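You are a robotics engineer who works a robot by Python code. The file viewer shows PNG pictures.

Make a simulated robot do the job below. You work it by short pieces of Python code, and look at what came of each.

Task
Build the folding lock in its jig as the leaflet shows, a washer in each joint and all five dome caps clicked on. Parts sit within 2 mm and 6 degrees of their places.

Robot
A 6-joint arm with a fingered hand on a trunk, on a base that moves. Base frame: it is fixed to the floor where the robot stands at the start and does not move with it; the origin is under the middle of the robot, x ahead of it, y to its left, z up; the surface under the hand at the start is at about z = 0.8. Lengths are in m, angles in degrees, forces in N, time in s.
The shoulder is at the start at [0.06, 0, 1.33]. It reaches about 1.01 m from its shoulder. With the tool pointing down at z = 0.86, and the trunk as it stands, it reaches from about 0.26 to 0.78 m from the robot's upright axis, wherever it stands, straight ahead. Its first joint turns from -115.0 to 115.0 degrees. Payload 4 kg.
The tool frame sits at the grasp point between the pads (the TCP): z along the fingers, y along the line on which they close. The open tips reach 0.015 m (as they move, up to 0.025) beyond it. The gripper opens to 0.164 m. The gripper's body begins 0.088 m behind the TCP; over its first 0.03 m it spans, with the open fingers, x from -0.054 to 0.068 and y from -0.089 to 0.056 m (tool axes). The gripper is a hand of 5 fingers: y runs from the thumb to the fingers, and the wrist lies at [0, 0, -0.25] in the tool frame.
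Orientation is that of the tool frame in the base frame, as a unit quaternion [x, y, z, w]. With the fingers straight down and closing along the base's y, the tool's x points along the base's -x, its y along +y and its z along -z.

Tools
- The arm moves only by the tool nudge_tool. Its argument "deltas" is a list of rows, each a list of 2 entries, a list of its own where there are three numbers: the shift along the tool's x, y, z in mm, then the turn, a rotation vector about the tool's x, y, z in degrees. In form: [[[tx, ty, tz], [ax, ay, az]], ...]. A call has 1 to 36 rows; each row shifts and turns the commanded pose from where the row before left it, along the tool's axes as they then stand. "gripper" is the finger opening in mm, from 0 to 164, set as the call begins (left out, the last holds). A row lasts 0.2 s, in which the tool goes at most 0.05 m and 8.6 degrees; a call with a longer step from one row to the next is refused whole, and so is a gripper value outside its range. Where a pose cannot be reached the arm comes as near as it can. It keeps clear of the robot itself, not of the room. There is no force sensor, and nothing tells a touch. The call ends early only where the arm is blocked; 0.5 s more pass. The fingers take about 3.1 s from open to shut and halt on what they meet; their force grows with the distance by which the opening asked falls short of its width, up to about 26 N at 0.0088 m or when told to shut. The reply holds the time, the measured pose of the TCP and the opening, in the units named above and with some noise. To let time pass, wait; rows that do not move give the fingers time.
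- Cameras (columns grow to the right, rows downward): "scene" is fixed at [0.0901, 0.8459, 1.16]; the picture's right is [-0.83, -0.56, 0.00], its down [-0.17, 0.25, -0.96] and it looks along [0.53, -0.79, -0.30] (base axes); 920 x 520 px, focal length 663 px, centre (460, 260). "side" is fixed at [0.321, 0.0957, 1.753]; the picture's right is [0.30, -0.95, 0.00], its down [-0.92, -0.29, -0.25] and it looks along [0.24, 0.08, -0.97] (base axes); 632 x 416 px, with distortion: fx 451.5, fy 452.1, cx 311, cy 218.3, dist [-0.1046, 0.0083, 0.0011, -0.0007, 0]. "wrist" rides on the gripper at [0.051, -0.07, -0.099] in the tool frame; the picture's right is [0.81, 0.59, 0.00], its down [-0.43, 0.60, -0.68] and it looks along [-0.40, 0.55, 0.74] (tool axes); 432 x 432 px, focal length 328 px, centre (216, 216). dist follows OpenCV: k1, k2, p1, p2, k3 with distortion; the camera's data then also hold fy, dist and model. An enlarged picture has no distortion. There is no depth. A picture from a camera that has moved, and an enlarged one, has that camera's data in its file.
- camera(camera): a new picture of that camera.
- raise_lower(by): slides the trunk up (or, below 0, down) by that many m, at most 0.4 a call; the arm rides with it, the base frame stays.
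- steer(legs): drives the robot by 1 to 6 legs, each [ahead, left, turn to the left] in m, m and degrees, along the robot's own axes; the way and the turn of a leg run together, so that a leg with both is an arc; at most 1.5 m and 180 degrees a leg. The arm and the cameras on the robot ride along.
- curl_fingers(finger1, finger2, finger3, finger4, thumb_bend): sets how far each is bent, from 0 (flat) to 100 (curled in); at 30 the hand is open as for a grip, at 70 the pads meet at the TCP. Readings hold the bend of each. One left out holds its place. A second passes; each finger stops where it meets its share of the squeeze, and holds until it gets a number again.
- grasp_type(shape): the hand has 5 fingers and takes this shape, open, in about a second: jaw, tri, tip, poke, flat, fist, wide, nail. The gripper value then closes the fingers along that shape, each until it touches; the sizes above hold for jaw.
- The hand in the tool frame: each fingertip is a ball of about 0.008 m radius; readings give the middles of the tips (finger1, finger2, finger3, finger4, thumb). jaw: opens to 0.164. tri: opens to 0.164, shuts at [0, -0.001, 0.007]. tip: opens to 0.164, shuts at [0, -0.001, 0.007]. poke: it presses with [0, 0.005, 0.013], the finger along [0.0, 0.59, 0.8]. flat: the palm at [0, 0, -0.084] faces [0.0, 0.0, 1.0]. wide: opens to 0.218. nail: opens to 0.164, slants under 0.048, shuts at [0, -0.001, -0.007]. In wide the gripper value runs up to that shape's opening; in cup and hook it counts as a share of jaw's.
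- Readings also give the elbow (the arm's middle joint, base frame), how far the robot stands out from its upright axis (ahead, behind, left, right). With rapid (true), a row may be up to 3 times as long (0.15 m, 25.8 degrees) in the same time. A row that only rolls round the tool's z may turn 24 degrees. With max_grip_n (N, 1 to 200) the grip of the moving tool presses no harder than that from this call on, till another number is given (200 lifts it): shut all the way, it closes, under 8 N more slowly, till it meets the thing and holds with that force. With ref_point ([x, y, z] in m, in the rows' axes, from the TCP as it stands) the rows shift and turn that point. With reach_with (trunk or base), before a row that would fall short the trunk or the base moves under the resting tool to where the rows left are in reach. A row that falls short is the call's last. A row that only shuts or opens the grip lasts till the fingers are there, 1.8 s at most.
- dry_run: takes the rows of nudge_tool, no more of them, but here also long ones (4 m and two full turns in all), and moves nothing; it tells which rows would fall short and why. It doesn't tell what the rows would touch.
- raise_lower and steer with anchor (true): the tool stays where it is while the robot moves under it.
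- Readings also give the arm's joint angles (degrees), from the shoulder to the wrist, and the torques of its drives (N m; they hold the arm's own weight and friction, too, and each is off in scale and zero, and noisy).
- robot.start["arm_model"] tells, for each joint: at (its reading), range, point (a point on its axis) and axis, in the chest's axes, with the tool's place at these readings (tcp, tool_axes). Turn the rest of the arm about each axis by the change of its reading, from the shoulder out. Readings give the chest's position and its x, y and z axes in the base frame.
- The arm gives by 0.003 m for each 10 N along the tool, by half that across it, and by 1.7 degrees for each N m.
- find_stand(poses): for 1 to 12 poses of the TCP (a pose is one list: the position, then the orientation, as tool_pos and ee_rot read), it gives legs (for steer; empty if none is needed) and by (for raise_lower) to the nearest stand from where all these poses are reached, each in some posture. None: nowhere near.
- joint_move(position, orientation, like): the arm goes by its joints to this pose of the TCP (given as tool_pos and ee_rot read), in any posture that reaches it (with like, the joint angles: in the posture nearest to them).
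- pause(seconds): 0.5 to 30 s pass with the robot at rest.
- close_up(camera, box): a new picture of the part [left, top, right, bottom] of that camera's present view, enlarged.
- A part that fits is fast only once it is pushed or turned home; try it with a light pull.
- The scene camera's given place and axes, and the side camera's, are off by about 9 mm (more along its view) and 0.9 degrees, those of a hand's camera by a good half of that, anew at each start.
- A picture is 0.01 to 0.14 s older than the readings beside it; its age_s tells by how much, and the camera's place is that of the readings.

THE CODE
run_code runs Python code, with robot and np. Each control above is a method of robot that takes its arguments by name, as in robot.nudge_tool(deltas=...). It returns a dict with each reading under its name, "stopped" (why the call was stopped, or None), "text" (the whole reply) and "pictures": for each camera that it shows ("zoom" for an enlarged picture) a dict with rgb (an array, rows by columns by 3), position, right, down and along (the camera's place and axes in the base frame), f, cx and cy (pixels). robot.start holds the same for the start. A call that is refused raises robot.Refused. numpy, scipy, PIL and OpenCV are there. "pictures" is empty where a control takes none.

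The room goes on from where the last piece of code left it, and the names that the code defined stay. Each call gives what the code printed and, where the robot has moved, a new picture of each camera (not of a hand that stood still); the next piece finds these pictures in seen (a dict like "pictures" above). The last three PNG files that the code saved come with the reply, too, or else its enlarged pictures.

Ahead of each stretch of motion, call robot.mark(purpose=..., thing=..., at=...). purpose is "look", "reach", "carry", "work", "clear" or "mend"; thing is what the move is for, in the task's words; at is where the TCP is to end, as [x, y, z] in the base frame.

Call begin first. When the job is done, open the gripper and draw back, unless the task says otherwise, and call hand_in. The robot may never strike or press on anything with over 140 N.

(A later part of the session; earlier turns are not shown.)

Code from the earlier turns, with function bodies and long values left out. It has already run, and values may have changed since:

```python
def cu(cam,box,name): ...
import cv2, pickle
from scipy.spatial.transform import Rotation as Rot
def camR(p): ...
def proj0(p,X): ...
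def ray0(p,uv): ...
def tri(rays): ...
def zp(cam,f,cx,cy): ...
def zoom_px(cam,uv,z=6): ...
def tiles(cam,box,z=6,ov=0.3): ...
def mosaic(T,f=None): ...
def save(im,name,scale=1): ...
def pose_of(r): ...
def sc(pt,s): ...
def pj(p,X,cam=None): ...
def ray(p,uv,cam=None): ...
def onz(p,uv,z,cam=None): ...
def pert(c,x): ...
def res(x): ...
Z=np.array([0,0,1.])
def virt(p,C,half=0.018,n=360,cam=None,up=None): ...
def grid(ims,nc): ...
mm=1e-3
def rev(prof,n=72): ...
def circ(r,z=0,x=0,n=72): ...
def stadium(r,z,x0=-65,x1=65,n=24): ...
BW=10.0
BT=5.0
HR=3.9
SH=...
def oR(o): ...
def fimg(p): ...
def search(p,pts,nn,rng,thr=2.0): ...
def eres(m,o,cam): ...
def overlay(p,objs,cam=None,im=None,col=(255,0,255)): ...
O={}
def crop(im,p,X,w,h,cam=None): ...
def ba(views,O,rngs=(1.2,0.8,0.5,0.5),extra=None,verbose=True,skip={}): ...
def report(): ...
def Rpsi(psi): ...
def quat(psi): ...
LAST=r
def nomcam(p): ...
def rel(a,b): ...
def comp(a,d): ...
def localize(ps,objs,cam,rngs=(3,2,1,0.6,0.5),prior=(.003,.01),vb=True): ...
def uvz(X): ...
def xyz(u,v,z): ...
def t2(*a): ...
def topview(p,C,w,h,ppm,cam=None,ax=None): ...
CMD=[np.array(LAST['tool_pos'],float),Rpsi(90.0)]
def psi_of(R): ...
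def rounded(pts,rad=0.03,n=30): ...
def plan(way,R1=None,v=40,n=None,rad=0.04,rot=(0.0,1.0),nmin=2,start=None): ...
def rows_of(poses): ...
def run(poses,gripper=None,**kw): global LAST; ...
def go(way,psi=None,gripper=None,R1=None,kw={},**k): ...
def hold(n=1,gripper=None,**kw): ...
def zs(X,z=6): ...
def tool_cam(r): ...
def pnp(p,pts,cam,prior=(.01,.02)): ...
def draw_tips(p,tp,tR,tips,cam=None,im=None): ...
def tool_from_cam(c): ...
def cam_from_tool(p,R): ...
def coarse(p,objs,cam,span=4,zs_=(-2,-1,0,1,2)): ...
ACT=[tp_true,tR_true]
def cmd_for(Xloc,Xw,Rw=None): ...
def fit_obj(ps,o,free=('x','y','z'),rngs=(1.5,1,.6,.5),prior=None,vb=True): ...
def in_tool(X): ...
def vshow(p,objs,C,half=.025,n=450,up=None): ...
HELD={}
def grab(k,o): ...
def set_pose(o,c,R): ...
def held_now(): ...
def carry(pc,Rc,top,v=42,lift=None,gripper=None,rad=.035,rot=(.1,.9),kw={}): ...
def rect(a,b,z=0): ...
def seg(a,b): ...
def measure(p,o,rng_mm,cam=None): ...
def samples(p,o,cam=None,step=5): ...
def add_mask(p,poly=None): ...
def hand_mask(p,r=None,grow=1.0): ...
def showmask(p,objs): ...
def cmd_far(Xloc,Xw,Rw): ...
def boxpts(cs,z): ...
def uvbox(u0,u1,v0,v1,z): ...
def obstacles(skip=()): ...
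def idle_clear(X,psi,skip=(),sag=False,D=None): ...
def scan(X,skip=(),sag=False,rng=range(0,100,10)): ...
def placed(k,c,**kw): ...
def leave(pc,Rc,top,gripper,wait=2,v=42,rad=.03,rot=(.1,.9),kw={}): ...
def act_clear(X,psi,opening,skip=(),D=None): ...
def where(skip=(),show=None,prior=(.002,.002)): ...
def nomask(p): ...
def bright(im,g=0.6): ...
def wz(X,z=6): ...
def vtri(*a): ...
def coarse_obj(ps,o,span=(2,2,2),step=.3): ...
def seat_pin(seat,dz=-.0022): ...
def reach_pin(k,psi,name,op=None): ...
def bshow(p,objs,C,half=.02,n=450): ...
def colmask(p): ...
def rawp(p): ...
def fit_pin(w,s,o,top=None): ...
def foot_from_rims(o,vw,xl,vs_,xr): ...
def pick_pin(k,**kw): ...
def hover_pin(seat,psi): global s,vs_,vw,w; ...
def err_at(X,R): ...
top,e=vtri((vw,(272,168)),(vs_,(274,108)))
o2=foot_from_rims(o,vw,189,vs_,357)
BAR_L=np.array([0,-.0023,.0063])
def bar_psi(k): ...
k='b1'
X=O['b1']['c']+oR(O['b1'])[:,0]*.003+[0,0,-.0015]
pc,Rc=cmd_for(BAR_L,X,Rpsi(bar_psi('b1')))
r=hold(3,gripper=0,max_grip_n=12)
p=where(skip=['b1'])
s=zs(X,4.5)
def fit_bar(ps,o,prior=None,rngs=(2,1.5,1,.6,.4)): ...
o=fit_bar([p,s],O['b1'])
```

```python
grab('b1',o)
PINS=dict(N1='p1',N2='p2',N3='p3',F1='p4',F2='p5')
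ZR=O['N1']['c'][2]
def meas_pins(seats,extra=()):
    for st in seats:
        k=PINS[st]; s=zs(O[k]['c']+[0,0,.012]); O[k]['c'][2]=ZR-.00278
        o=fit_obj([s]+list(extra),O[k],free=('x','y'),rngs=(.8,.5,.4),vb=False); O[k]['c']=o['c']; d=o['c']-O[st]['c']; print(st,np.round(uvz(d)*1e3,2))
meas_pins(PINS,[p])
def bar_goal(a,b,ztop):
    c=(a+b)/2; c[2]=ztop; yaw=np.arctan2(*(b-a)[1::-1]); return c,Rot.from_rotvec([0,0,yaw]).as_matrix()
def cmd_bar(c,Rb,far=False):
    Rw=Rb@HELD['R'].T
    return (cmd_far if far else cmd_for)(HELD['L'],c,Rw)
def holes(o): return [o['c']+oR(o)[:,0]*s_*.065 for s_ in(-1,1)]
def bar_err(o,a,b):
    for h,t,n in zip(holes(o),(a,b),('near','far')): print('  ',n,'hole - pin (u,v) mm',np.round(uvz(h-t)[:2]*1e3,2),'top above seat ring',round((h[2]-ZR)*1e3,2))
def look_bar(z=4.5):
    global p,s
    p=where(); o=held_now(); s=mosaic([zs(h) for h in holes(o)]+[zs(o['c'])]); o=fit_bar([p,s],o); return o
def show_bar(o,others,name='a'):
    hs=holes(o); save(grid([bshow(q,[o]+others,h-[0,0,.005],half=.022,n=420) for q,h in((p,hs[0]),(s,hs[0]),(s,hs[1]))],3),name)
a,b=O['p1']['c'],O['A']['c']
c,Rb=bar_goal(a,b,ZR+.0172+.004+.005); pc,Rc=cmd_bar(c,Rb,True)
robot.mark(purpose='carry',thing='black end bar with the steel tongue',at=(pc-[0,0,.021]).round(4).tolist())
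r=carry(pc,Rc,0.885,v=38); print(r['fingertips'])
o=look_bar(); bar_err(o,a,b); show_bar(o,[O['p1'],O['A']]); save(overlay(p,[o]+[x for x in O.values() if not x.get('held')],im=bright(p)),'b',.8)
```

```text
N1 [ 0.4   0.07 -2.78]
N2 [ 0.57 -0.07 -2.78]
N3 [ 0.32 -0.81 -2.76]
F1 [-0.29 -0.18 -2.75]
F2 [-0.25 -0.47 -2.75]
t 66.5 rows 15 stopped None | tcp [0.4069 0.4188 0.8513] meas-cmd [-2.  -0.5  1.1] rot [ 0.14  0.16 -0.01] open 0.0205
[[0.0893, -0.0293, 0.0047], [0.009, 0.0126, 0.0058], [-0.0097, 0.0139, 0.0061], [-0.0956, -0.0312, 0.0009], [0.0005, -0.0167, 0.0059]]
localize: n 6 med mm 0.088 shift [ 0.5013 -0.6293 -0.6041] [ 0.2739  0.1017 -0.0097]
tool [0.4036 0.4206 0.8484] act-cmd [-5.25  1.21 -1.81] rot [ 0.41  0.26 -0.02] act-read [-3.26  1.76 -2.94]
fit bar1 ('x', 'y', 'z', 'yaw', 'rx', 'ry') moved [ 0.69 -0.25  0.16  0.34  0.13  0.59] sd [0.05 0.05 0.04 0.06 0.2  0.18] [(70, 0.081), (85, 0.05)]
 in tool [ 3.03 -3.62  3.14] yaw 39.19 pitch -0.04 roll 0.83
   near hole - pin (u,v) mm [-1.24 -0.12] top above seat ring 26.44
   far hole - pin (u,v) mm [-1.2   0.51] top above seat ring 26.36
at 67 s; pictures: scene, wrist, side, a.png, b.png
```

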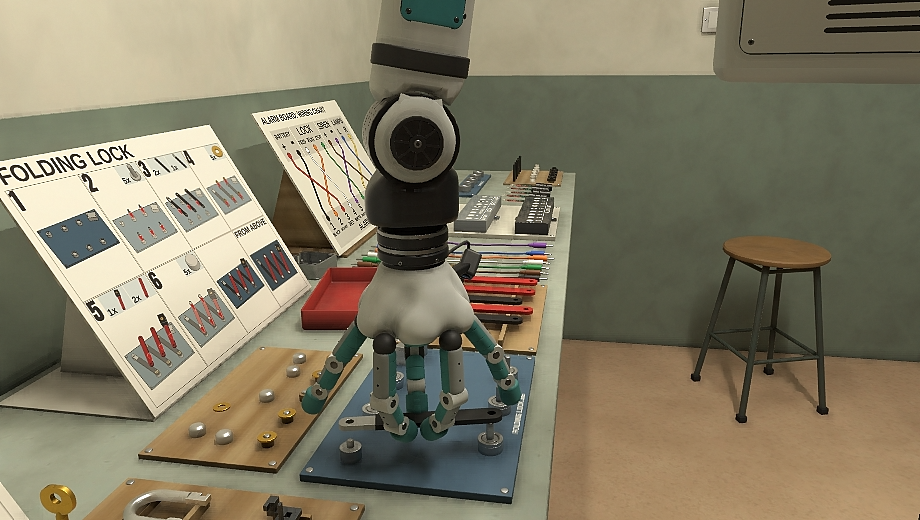

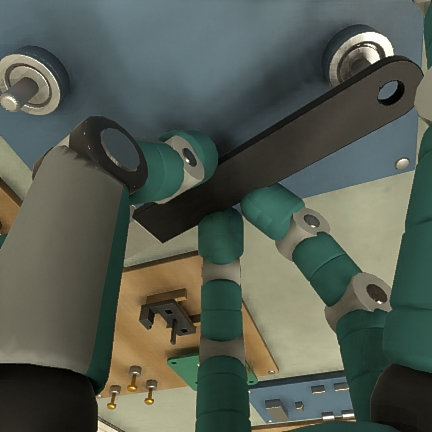

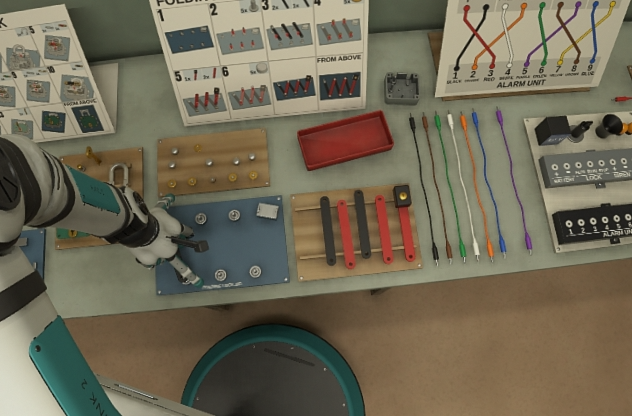

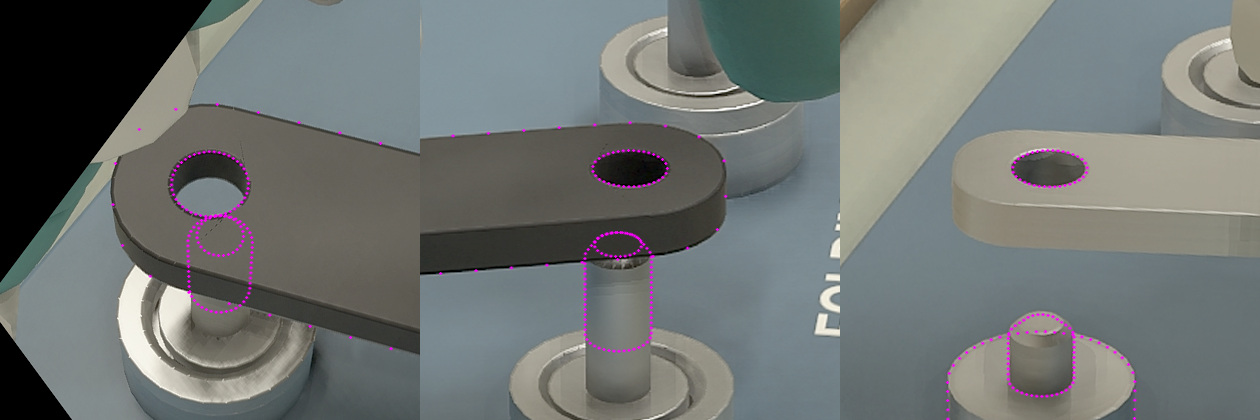

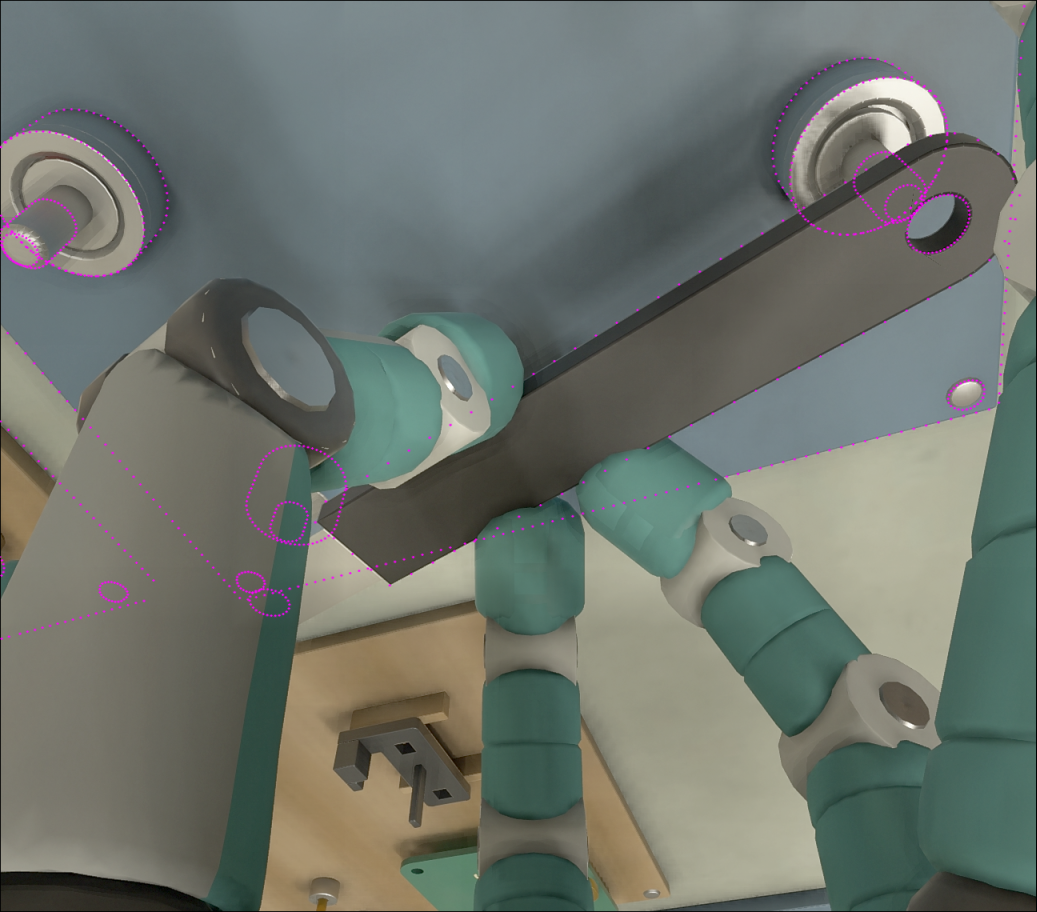

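```python
grab('b1',o)
def lower_bar(a,b,ztop,n=5,first=.0025):
    c,Rb=bar_goal(a,b,ztop); pc,Rc=cmd_bar(c,Rb); mid=pc.copy(); mid[2]=CMD[0][2]-min(first,(CMD[0][2]-pc[2])*.4)
    ps=plan([mid],Rc,n=1); ps+=plan([pc],Rc,n=n-1,start=ps[-1]); return run(ps)
r=lower_bar(a,b,ZR+.015,first=.0015)
o=look_bar(); bar_err(o,a,b); show_bar(o,[O['p1'],O['A']])
```

```text
t 67.9 rows 5 stopped None | tcp [0.4079 0.4182 0.8388] meas-cmd [-2.2 -1.5  0.1] rot [-0.13  0.15  0.25] open 0.0202
localize: n 7 med mm 0.063 shift [ 0.3432 -0.4214 -0.3733] [ 0.1716  0.1145 -0.0147]
tool [0.4049 0.4212 0.8367] act-cmd [-5.22  1.51 -2.03] rot [0.04 0.27 0.24] act-read [-3.04  2.99 -2.11]
fit bar1 ('x', 'y', 'z', 'yaw', 'rx', 'ry') moved [-0.32  0.27 -0.38  0.28  0.42  0.03] sd [0.06 0.06 0.05 0.08 0.22 0.19] [(66, 0.129), (85, 0.048)]
 in tool [ 3.1  -3.2   3.51] yaw 39.46 pitch 0.01 roll 0.06
   near hole - pin (u,v) mm [ 0.04 -0.  ] top above seat ring 14.42
   far hole - pin (u,v) mm [-0.1   1.23] top above seat ring 14.44
at 68 s; pictures: scene, wrist, side, a.png
```

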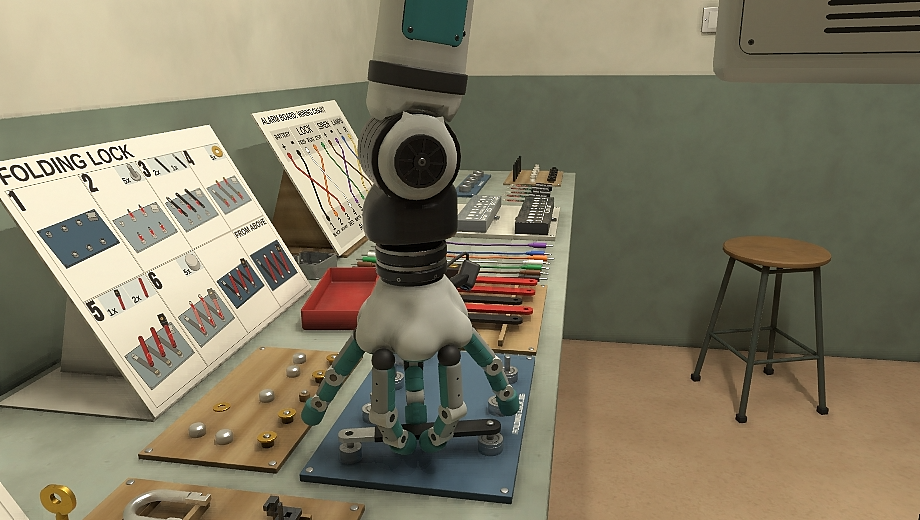

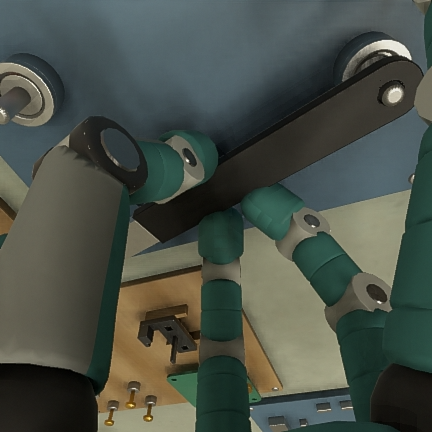

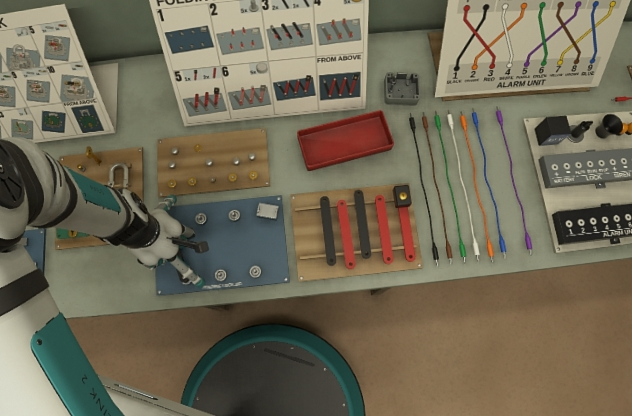

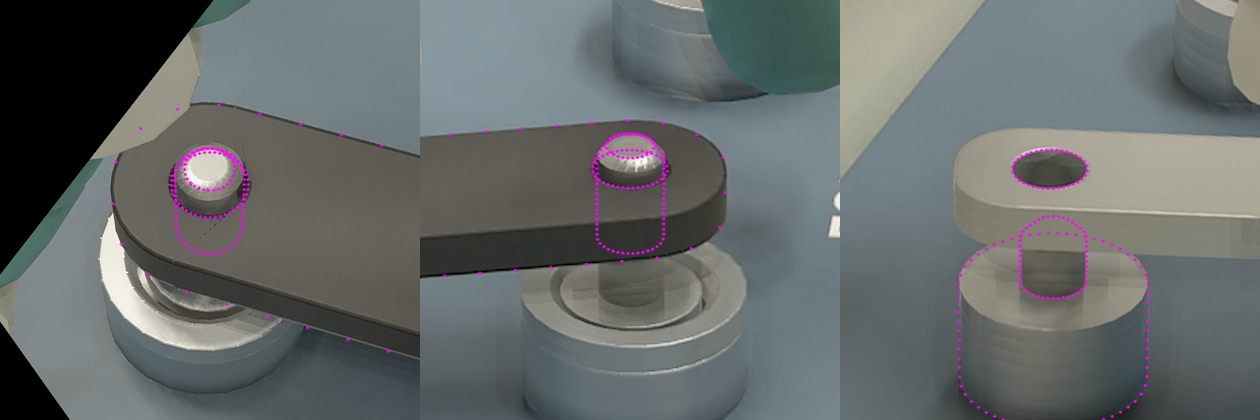

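```python
grab('b1',o)
r=lower_bar(a,b,ZR+.0056,first=.0008)
o=look_bar(); bar_err(o,a,b); show_bar(o,[O['p1'],O['A']])
```

```text
t 69.4 rows 5 stopped None | tcp [0.4088 0.4187 0.8309] meas-cmd [-1.6 -0.4  1. ] rot [ 0.07  0.1  -0.19] open 0.0199
localize: n 6 med mm 0.063 shift [-0.0748 -0.0942 -0.2087] [ 0.1075 -0.0434 -0.0241]
tool [0.4056 0.4211 0.8281] act-cmd [-4.75  1.98 -1.79] rot [ 0.18  0.06 -0.21] act-read [-3.16  2.4  -2.81]
fit bar1 ('x', 'y', 'z', 'yaw', 'rx', 'ry') moved [-0.08 -0.38 -0.29  0.57 -0.82 -0.6 ] sd [0.04 0.04 0.04 0.05 0.21 0.19] [(66, 0.029), (79, 0.044)]
 in tool [ 3.4  -3.43  3.81] yaw 39.04 pitch 0.2 roll -1.04
   near hole - pin (u,v) mm [ 0.31 -0.21] top above seat ring 5.31
   far hole - pin (u,v) mm [0.44 0.11] top above seat ring 5.76
at 69 s; pictures: scene, wrist, side, a.png
```

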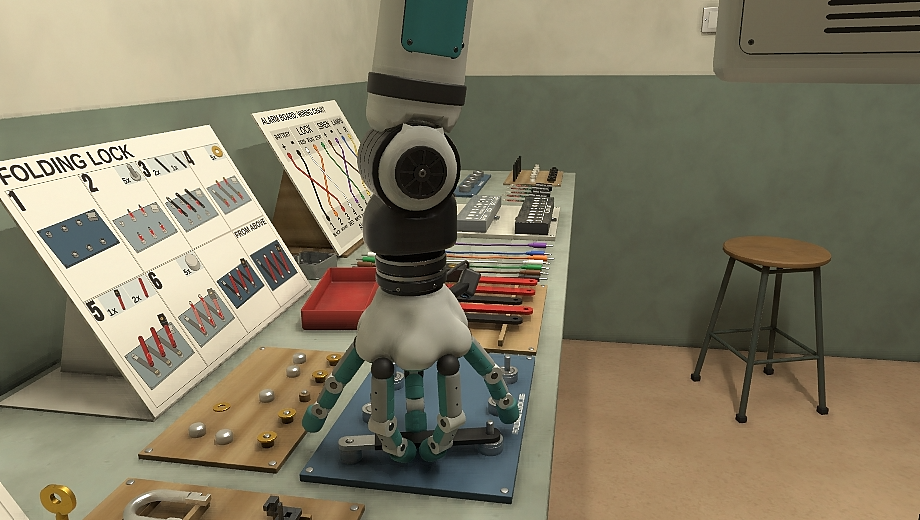

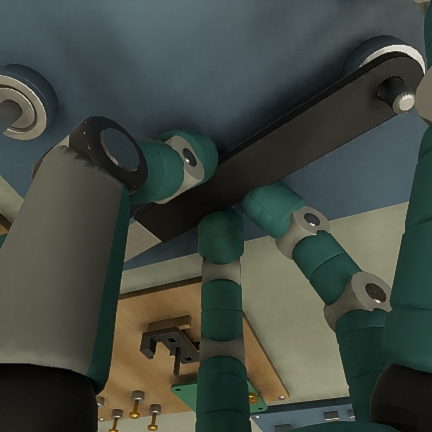

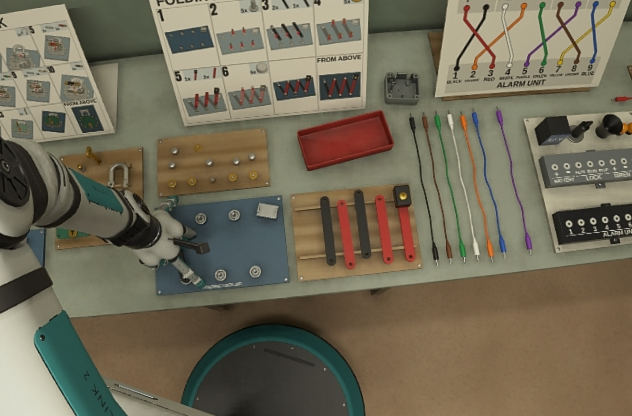

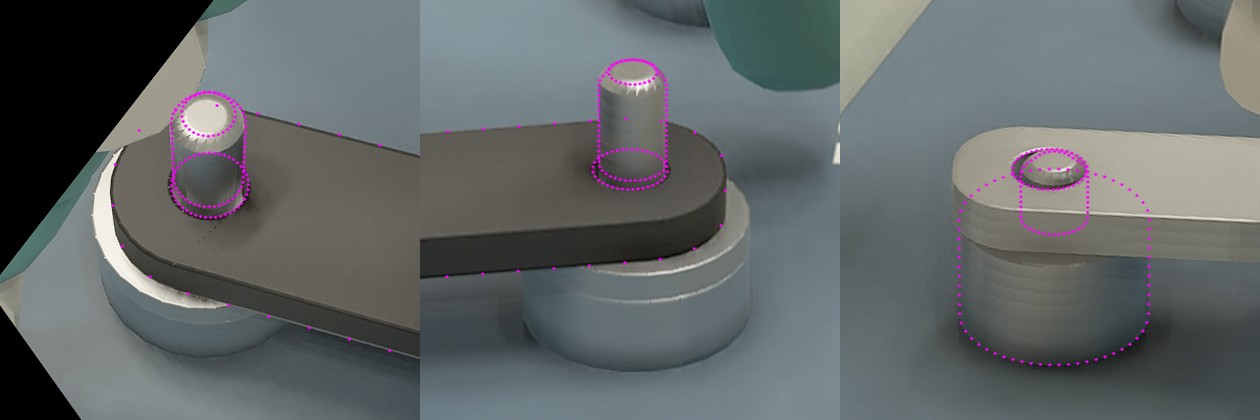

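```python
def release_bar(name,z,op=30):
    k=HELD['k']; robot.mark(purpose='clear',thing=name,at=CMD[0].round(4).tolist())
    r=hold(1,gripper=op); oo=dict(O[k]); oo['c']=oo['c'].copy(); oo['c'][2]=z; oo.update(rx=0,ry=0)
    p=where(); s=mosaic([zs(h) for h in holes(oo)]+[zs(oo['c'])]); oo=fit_bar([p,s],oo,rngs=(1.5,1,.6,.4))
    print('  ends above ring',[round((h[2]-ZR)*1e3,2) for h in holes(oo)]); O[k].update(oo); O[k]['held']=False; HELD.clear(); return p,s
grab('b1',o); p,s=release_bar('black end bar with the steel tongue',ZR+.0052); bar_err(O['b1'],a,b)
THUMB=np.array([0,-.0243,.0058])
k='b2'; Rb=oR(O[k]); Xt=O[k]['c']-Rb[:,1]*.0180
pc,Rc=cmd_far(THUMB,Xt+[0,0,.011],Rpsi(bar_psi(k)))
robot.mark(purpose='reach',thing='second black bar',at=(pc-[0,0,.012]).round(4).tolist())
r=leave(pc,Rc,0.880,None,wait=0); print(r['fingertips'])
p=where(); print('gap in tool',in_tool(Xt)*1e3); save(showmask(p,O.values()),'a',.8)
```

```text
t 70.9 rows 1 stopped None | tcp [0.409  0.4189 0.8312] meas-cmd [-1.4 -0.2  1.3] rot [ 0.11 -0.01 -0.19] open 0.0292
localize: n 7 med mm 0.085 shift [ 0.0198 -0.112  -0.2567] [ 0.1178 -0.0004 -0.0096]
tool [0.4058 0.4213 0.8284] act-cmd [-4.55  2.18 -1.52] rot [ 0.22 -0.01 -0.2 ] act-read [-3.17  2.4  -2.84]
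fit bar1 ('x', 'y', 'z', 'yaw', 'rx', 'ry') moved [ 0.16 -0.2  -0.17  0.18  0.34  0.28] sd [0.04 0.04 0.03 0.04 0.2  0.18] [(97, 0.039), (75, 0.038)]
 in tool [ 3.69 -3.7   4.6 ] yaw 39.22 pitch 0.0 roll 0.44
  ends above ring [np.float64(5.03), np.float64(5.03)]
   near hole - pin (u,v) mm [ 0.43 -0.65] top above seat ring 5.03
   far hole - pin (u,v) mm [0.45 0.05] top above seat ring 5.03
t 74.2 rows 15 stopped None | tcp [0.5374 0.1266 0.8375] meas-cmd [-2.  -1.5 -0. ] rot [0.3  0.27 0.04] open 0.0292
[[0.1134, -0.0369, -0.0114], [0.0131, 0.0175, 0.0072], [-0.0129, 0.0182, 0.006], [-0.1129, -0.0358, -0.0108], [-0.0005, -0.0236, 0.0068]]
localize: n 22 med mm 0.095 shift [1.1327 0.3884 1.7271] [-0.332   0.145   0.1708]
tool [0.5352 0.1296 0.8359] act-cmd [-4.17  1.46 -1.58] rot [-0.04  0.42  0.21] act-read [-2.17  2.95 -1.55]
gap in tool [ -0.0824 -24.229   16.8808]
at 74 s; pictures: scene, wrist, side, a.png
```

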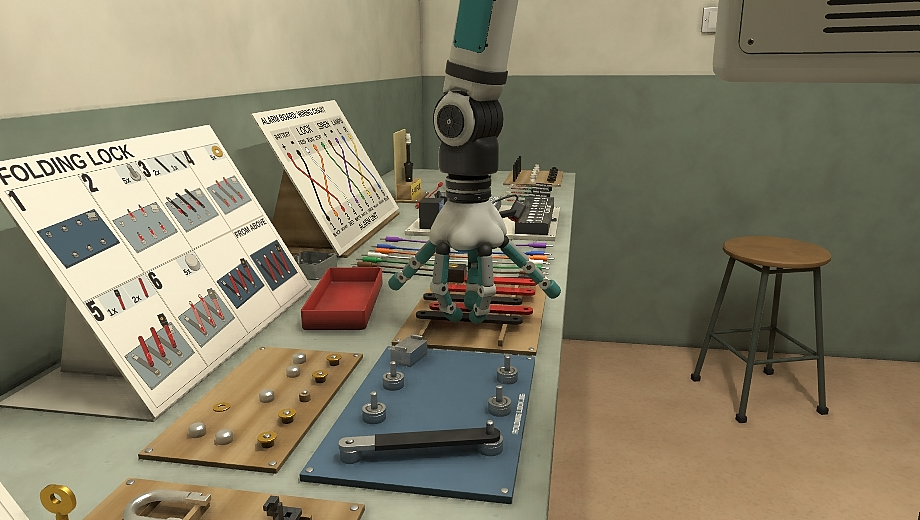

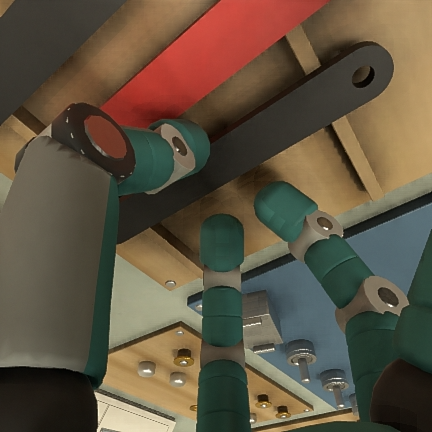

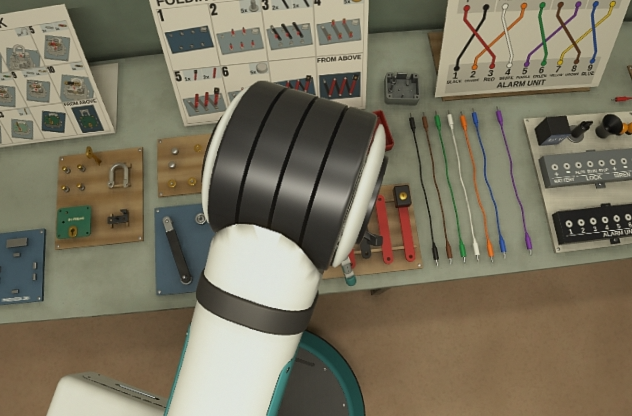

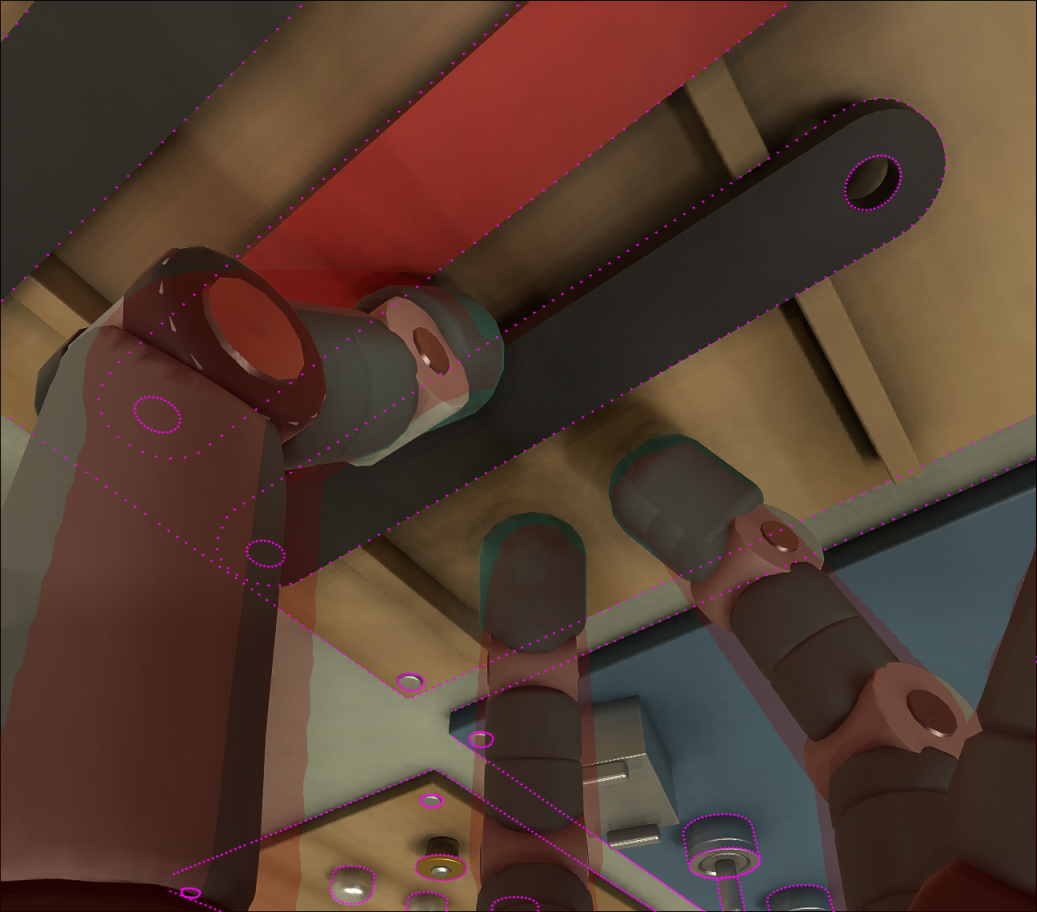

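```python
Yb=Rb[:,1]
p1_,Rc=cmd_for(THUMB,Xt+[0,0,.003],Rpsi(bar_psi(k))); p2_=p1_+Yb*.0045+[0,0,-.0022]; p3_=p1_+Yb*.005+[0,0,-.0048]
r=go([p1_,p2_,p3_],R1=Rc,n=6,rad=.002,rot=(0,.3))
p=where(skip=['b2','b3']); s=zs(O[k]['c'],4.5)
o2=fit_obj([p,s],dict(O['b2'],c=O['b2']['c']+Yb*.004),free=('x','y','yaw'),rngs=(2.5,2,1,.6,.4)); o3=fit_obj([p,s],O['b3'],free=('x','y','yaw'),rngs=(2,1,.6,.4))
print(in_tool(o2['c'])*1e3, r['fingertips'])
save(overlay(p,[o2,o3],im=bright(p))[:800],'a',.8); save(overlay(s,[o2,o3],im=bright(s)),'b')
```

```text
t 75.8 rows 6 stopped None | tcp [0.5353 0.1307 0.8255] meas-cmd [-2.2 -2.2  0.9] rot [-0.21  0.15 -0.29] open 0.0292
localize: n 16 med mm 0.14 shift [0.7518 0.3001 0.6548] [-0.1972  0.0956  0.081 ]
tool [0.5338 0.1346 0.8231] act-cmd [-3.73  1.72 -1.48] rot [-0.41  0.24 -0.21] act-read [-1.53  3.88 -2.41]
fit bar ('x', 'y', 'yaw') moved [-0.35  1.25  1.05] sd [0.04 0.04 0.04] [(169, 0.035), (142, 0.121)]
fit bar ('x', 'y', 'yaw') moved [-0.23  0.56  0.4 ] sd [0.13 0.06 0.06] [(51, 0.118), (142, 0.183)]
[ 0.3104 -6.0508  4.15  ] [[0.1134, -0.0369, -0.0114], [0.0131, 0.0175, 0.0072], [-0.0129, 0.0182, 0.006], [-0.1129, -0.0358, -0.0108], [-0.0005, -0.0236, 0.0068]]
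at 76 s; pictures: scene, wrist, side, a.png, b.png
```

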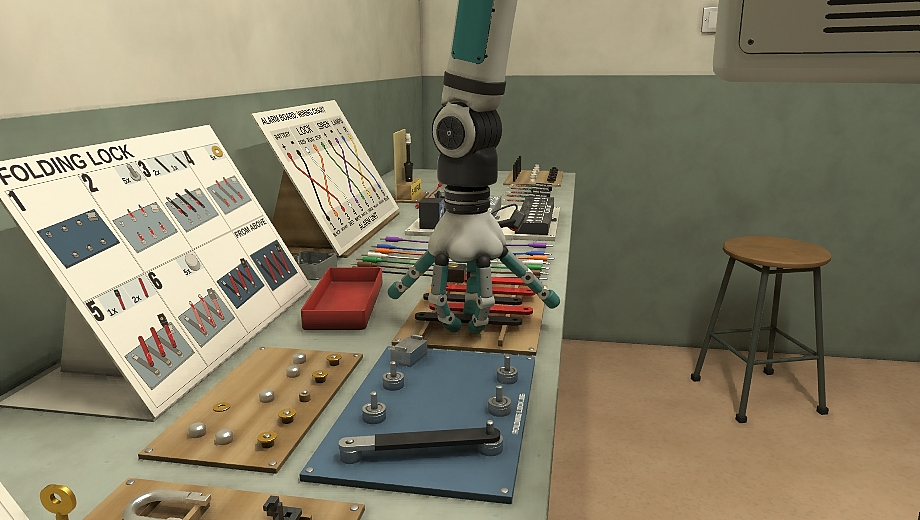

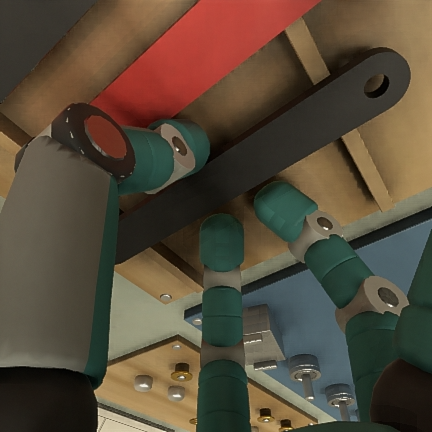

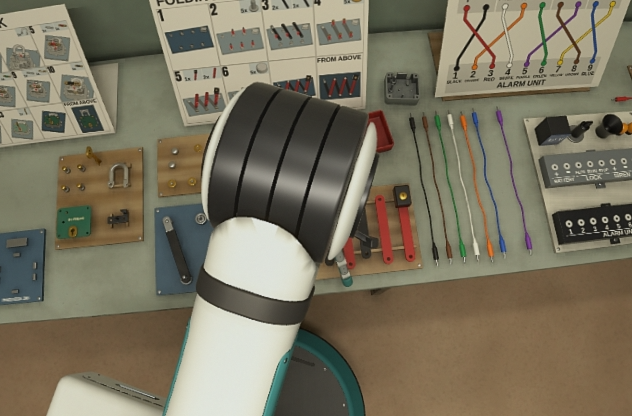

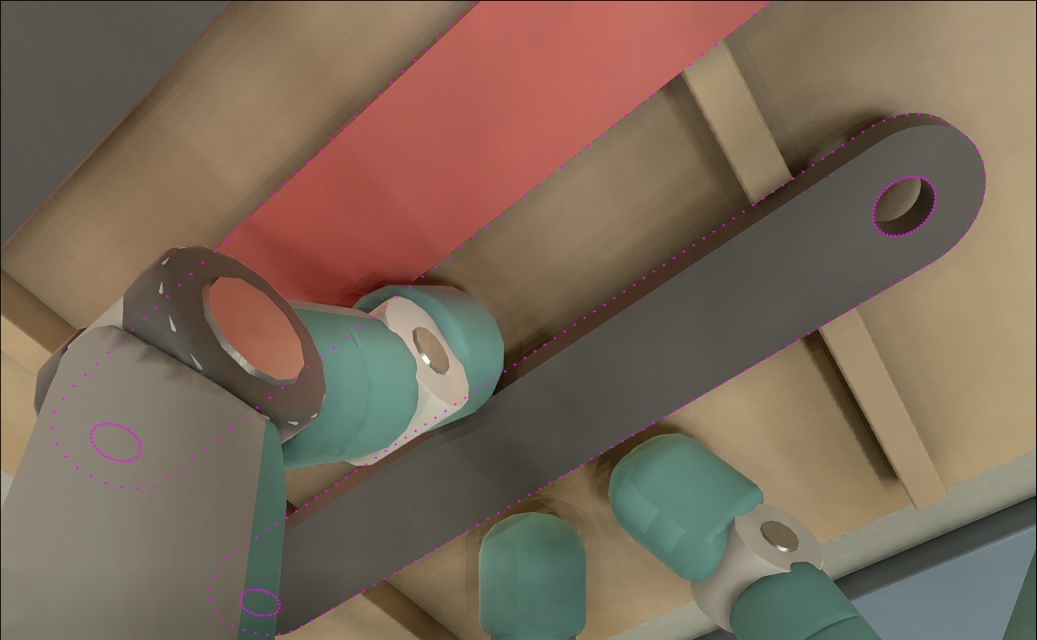

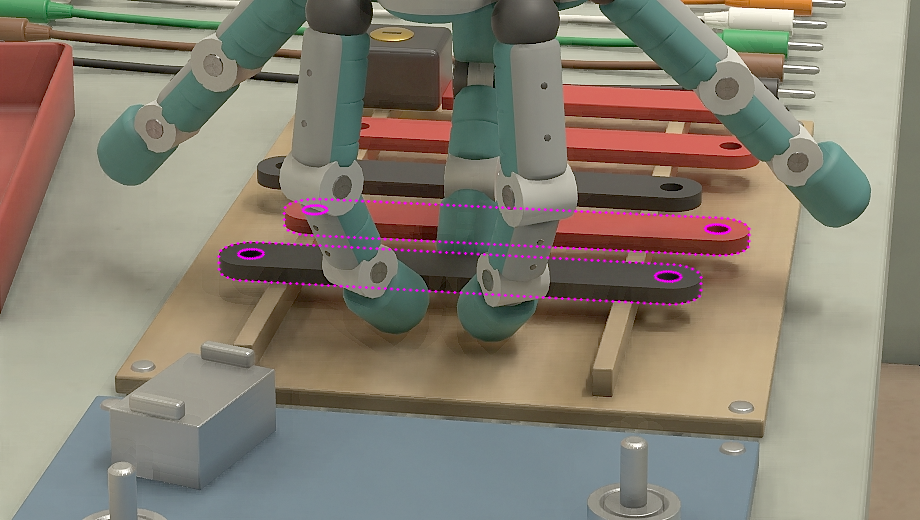

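```python
def close_bar(k,o,force=12):
    global p,s
    r=hold(3,gripper=0,max_grip_n=force); print(r['fingertips'])
    p=where(skip=[k]); L=in_tool(o['c']); L[1]=-.003; L[2]-=.0006; o=dict(o,c=ACT[0]+ACT[1]@L,yaw=np.radians(psi_of(ACT[1])-90))
    s=mosaic([zs(h) for h in holes(o)]+[zs(o['c'])]); o=fit_bar([p,s],o); grab(k,o); return o
def hover_bar(name,a,b,zseat,top=.885,gap=.0035):
    c,Rb=bar_goal(a,b,ZR+.0172+gap+.005); pc,Rc=cmd_bar(c,Rb,True)
    robot.mark(purpose='carry',thing=name,at=(pc-[0,0,c[2]-zseat]).round(4).tolist())
    r=carry(pc,Rc,top,v=38); print(r['fingertips'])
    o=look_bar(); bar_err(o,a,b); grab(HELD['k'],o); return o
o=close_bar('b2',o2)
a,b=O['p2']['c'],O['p4']['c']
assert .017<LAST['opening']<.026
o=hover_bar('second black bar',a,b,ZR+.005); show_bar(o,[O['p2'],O['p4']]); save(overlay(p,[o]+[x for x in O.values() if not x.get('held')],im=bright(p)),'b',.8)
```

```text
t 77.3 rows 3 stopped None | tcp [0.5354 0.1307 0.8253] meas-cmd [-2.1 -2.2  0.7] rot [-0.21  0.15 -0.29] open 0.0202
[[0.1045, -0.0334, -0.003], [0.0064, 0.0118, 0.0061], [-0.0077, 0.0115, 0.0044], [-0.1037, -0.0338, -0.0028], [-0.0006, -0.0186, 0.0065]]
localize: n 17 med mm 0.139 shift [1.5494 0.5006 0.2949] [-0.0955  0.2016  0.204 ]
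tool [0.5343 0.1346 0.8226] act-cmd [-3.19  1.74 -1.92] rot [-0.31  0.35 -0.09] act-read [-1.1   3.89 -2.65]
fit bar ('x', 'y', 'z', 'yaw', 'rx', 'ry') moved [ 0.37 -0.58  0.98  0.3   1.65  1.29] sd [0.06 0.07 0.04 0.08 0.22 0.1 ] [(51, 0.128), (148, 0.04)]
 in tool [ 0.7  -3.69  2.11] yaw 22.88 pitch -0.55 roll 2.02
t 80.5 rows 13 stopped None | tcp [0.4349 0.3505 0.8481] meas-cmd [-1.  -0.7 -0.2] rot [ 0.03  0.03 -0.  ] open 0.0205
[[0.1007, -0.0323, -0.0002], [0.0082, 0.0115, 0.0061], [-0.0066, 0.0123, 0.0048], [-0.0889, -0.0293, 0.005], [0.0, -0.0201, 0.0059]]
localize: n 13 med mm 0.096 shift [ 0.2628  0.1435 -0.2579] [-0.0968  0.0896  0.0207]
tool [0.4314 0.3524 0.8465] act-cmd [-4.51  1.16 -1.8 ] rot [-0.07  0.12  0.02] act-read [-3.53  1.87 -1.64]
fit bar ('x', 'y', 'z', 'yaw', 'rx', 'ry') moved [ 1.62 -0.14 -0.19  0.93 -1.08  0.06] sd [0.05 0.05 0.03 0.05 0.17 0.16] [(47, 0.162), (128, 0.031)]
 in tool [-0.48 -4.8   2.36] yaw 39.94 pitch -0.78 roll -0.91
   near hole - pin (u,v) mm [ 1.57 -2.59] top above seat ring 26.34
   far hole - pin (u,v) mm [ 1.67 -0.34] top above seat ring 24.57
at 81 s; pictures: scene, wrist, side, a.png, b.png
```

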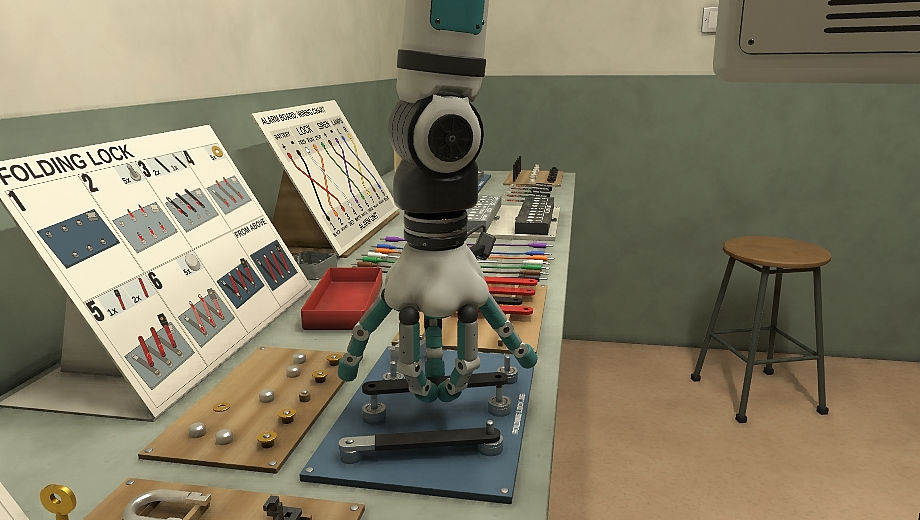

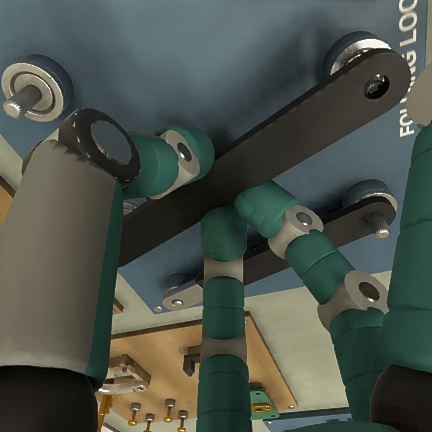

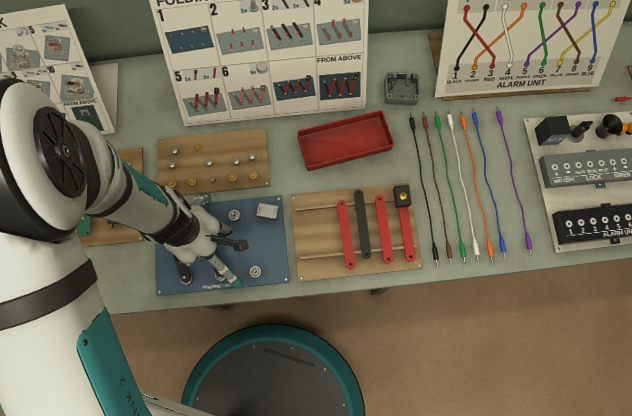

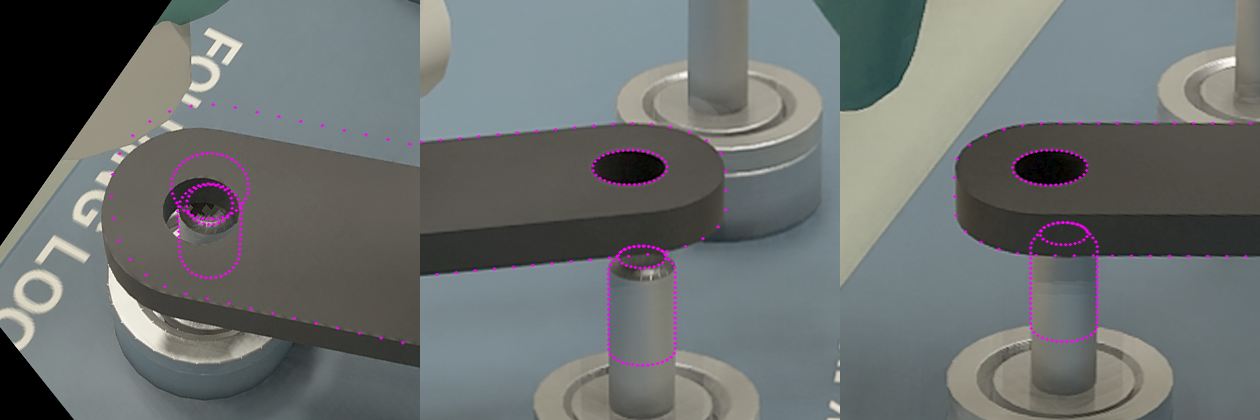

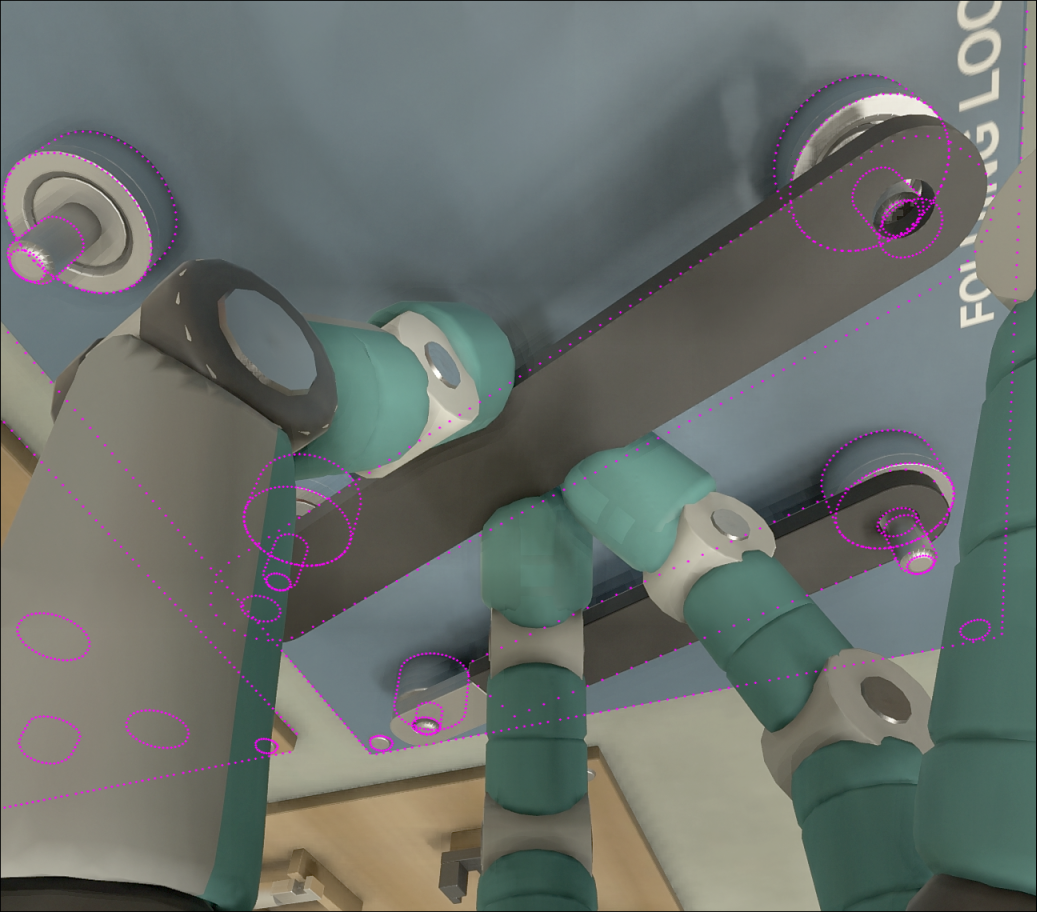

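```python
def arc(r,z,a0,a1,n=30):
    a=np.radians(np.linspace(a0,a1,n)); return np.c_[r*np.cos(a),r*np.sin(a),np.full(n,z)]*mm
SH['barend']=[('loop',circ(4.0)),('hull',np.vstack([stadium(BW,0,0,30),stadium(BW,-BT,0,30)]))]
def grads(p):
    if '_g' not in p:
        im=cv2.GaussianBlur(fimg(p),(0,0),1.5); gx=cv2.Sobel(im,-1,1,0)/8; gy=cv2.Sobel(im,-1,0,1)/8; m=cv2.dilate(p['_m'].astype(np.uint8),np.ones((7,7)))>0; gx[m]=0;gy[m]=0; p['_g']=(gx,gy)
    return p['_g']
def score(p,X,N,cap=5):
    gx,gy=grads(p); q=pj(p,X); ok=(q[:,0]>=0)&(q[:,1]>=0)&(q[:,0]<gx.shape[1]-1)&(q[:,1]<gx.shape[0]-1); q=q[ok].astype(int); N=N[ok]
    return np.minimum(np.linalg.norm(gx[q[:,1],q[:,0]]*N[:,:1]+gy[q[:,1],q[:,0]]*N[:,1:],axis=1),cap).sum()/len(X)
def init_bar(ps,o,span=4.5):
    R=oR(o); h=dict(o,t='barend',c=o['c']-R[:,0]*.065); h=coarse_obj(ps,h,span=(span,span,3),step=.45); hc=h['c']
    data=[(p,)+tuple(samples(p,o)) for p in ps]; best=(-1,)
    for dy in np.radians(np.arange(-4,4.01,.15)):
        for dp in np.radians(np.arange(-3,3.01,.15)):
            R2=R@Rot.from_rotvec([0,dp,dy]).as_matrix(); c=hc+R2[:,0]*.065; sc_=sum(score(p,L@R2.T+c,n) for p,L,q,n in data)
            if sc_>best[0]: best=(sc_,c,R2)
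    return set_pose(o,best[1],best[2])
def look_bar(again=False):
    global p,s
    if not again: p=where()
    o=held_now()
    if not again: s=mosaic([zs(h) for h in holes(o)]+[zs(o['c'])])
    return fit_bar([p,s],init_bar([p,s],o),rngs=(1,.7,.5,.4))
o=look_bar(True); bar_err(o,a,b); grab('b2',o); show_bar(o,[O['p2'],O['p4']]); save(overlay(p,[o],im=bright(p))[:900],'b',.8)
```

```text
fit bar ('x', 'y', 'z', 'yaw', 'rx', 'ry') moved [ 0.1   0.03  0.23  0.29  0.02 -0.26] sd [0.04 0.04 0.03 0.04 0.16 0.15] [(147, 0.032), (129, 0.037)]
 in tool [-0.12 -5.7   2.87] yaw 41.18 pitch -0.14 roll -1.06
   near hole - pin (u,v) mm [ 1.91 -4.92] top above seat ring 25.14
   far hole - pin (u,v) mm [1.16 0.03] top above seat ring 24.82
at 81 s; pictures: a.png, b.png
```

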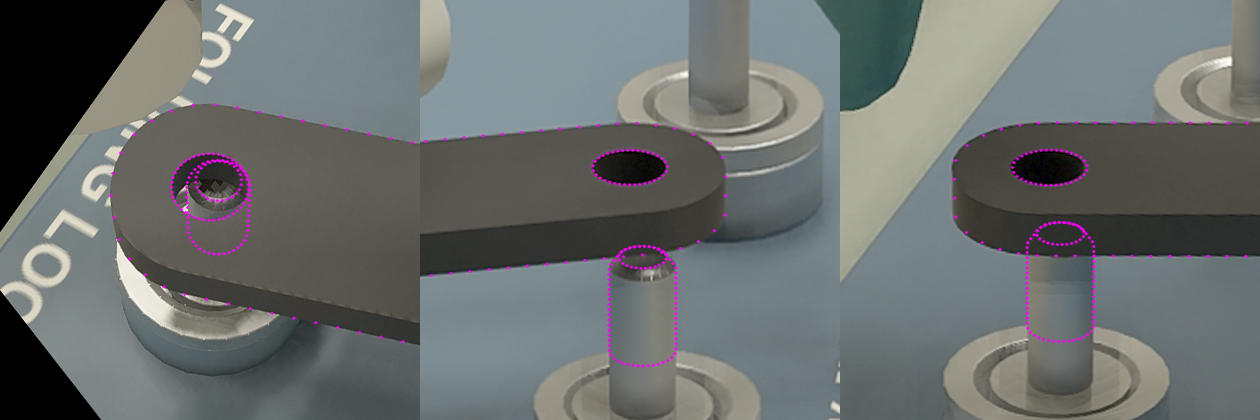

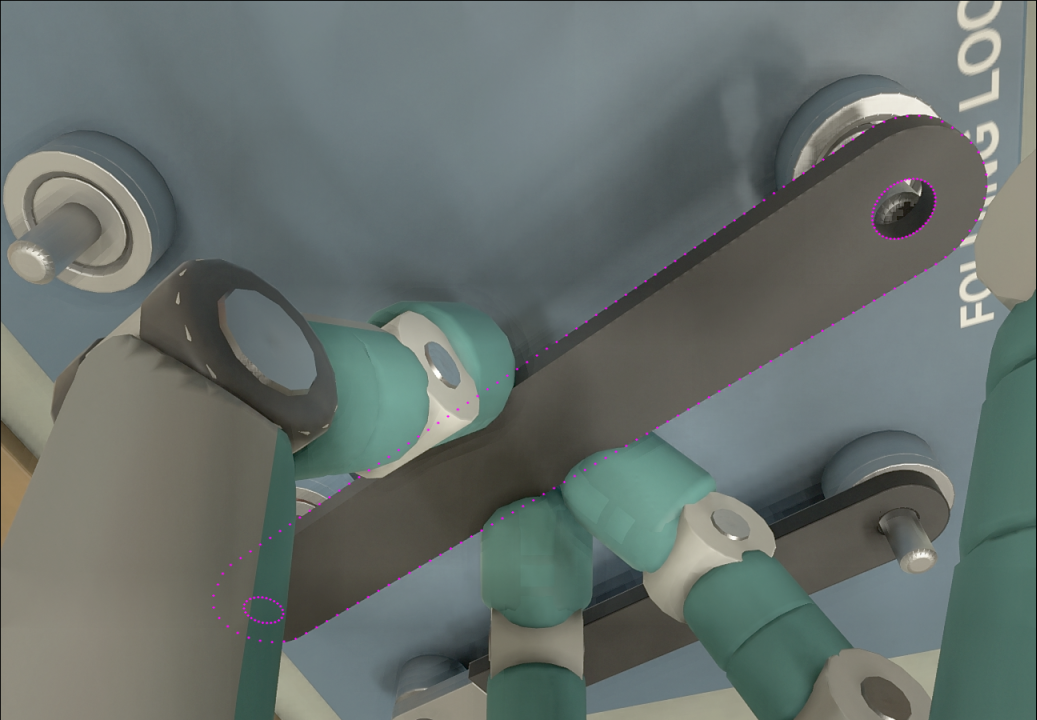

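```python
def hole_err(o,a,b): return max(np.linalg.norm((h-t)[:2]) for h,t in zip(holes(o),(a,b)))
r=lower_bar(a,b,ZR+.0172+.005+.0008,n=3,first=.001)
o=look_bar(); bar_err(o,a,b); grab('b2',o); show_bar(o,[O['p2'],O['p4']],'b')
if hole_err(o,a,b)<.0013:
    r=lower_bar(a,b,ZR+.0057,n=6,first=.0005)
    o=look_bar(); bar_err(o,a,b); grab('b2',o); show_bar(o,[O['p2'],O['p4']])
```

```text
t 81.5 rows 3 stopped None | tcp [0.4326 0.3523 0.8458] meas-cmd [-1.1 -0.7 -0.6] rot [-0.01  0.2  -0.02] open 0.0205
localize: n 13 med mm 0.081 shift [ 0.1819 -0.3174  0.3343] [-0.0061  0.0963 -0.1005]
tool [0.4288 0.3543 0.8441] act-cmd [-4.96  1.31 -2.26] rot [-0.02  0.3  -0.12] act-read [-3.84  1.97 -1.67]
fit bar ('x', 'y', 'z', 'yaw', 'rx', 'ry') moved [ 0.08  0.03  0.32  0.08  0.09 -0.04] sd [0.04 0.04 0.03 0.04 0.17 0.14] [(145, 0.023), (127, 0.032)]
 in tool [ 0.09 -5.69  3.07] yaw 39.29 pitch 0.58 roll 0.19
   near hole - pin (u,v) mm [-0.84 -0.15] top above seat ring 21.68
   far hole - pin (u,v) mm [-0.31  0.69] top above seat ring 22.99
t 83.2 rows 6 stopped None | tcp [0.4328 0.3533 0.8298] meas-cmd [-1.6  0.3  0.1] rot [-0.18  0.13  0.16] open 0.0204
localize: n 10 med mm 0.092 shift [0.0641 0.3169 0.0296] [-0.0913  0.0722  0.0249]
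tool [0.4295 0.355  0.8277] act-cmd [-4.89  1.97 -2.03] rot [-0.27  0.2   0.18] act-read [-3.3   1.65 -2.1 ]
fit bar ('x', 'y', 'z', 'yaw', 'rx', 'ry') moved [0.04 0.25 0.1  0.04 0.1  0.05] sd [0.04 0.04 0.03 0.04 0.18 0.15] [(132, 0.023), (132, 0.034)]
 in tool [-0.02 -5.5   3.19] yaw 38.79 pitch 0.38 roll -0.15
   near hole - pin (u,v) mm [-0.01  0.9 ] top above seat ring 5.39
   far hole - pin (u,v) mm [0.83 0.66] top above seat ring 6.26
at 83 s; pictures: scene, wrist, side, b.png, a.png
```

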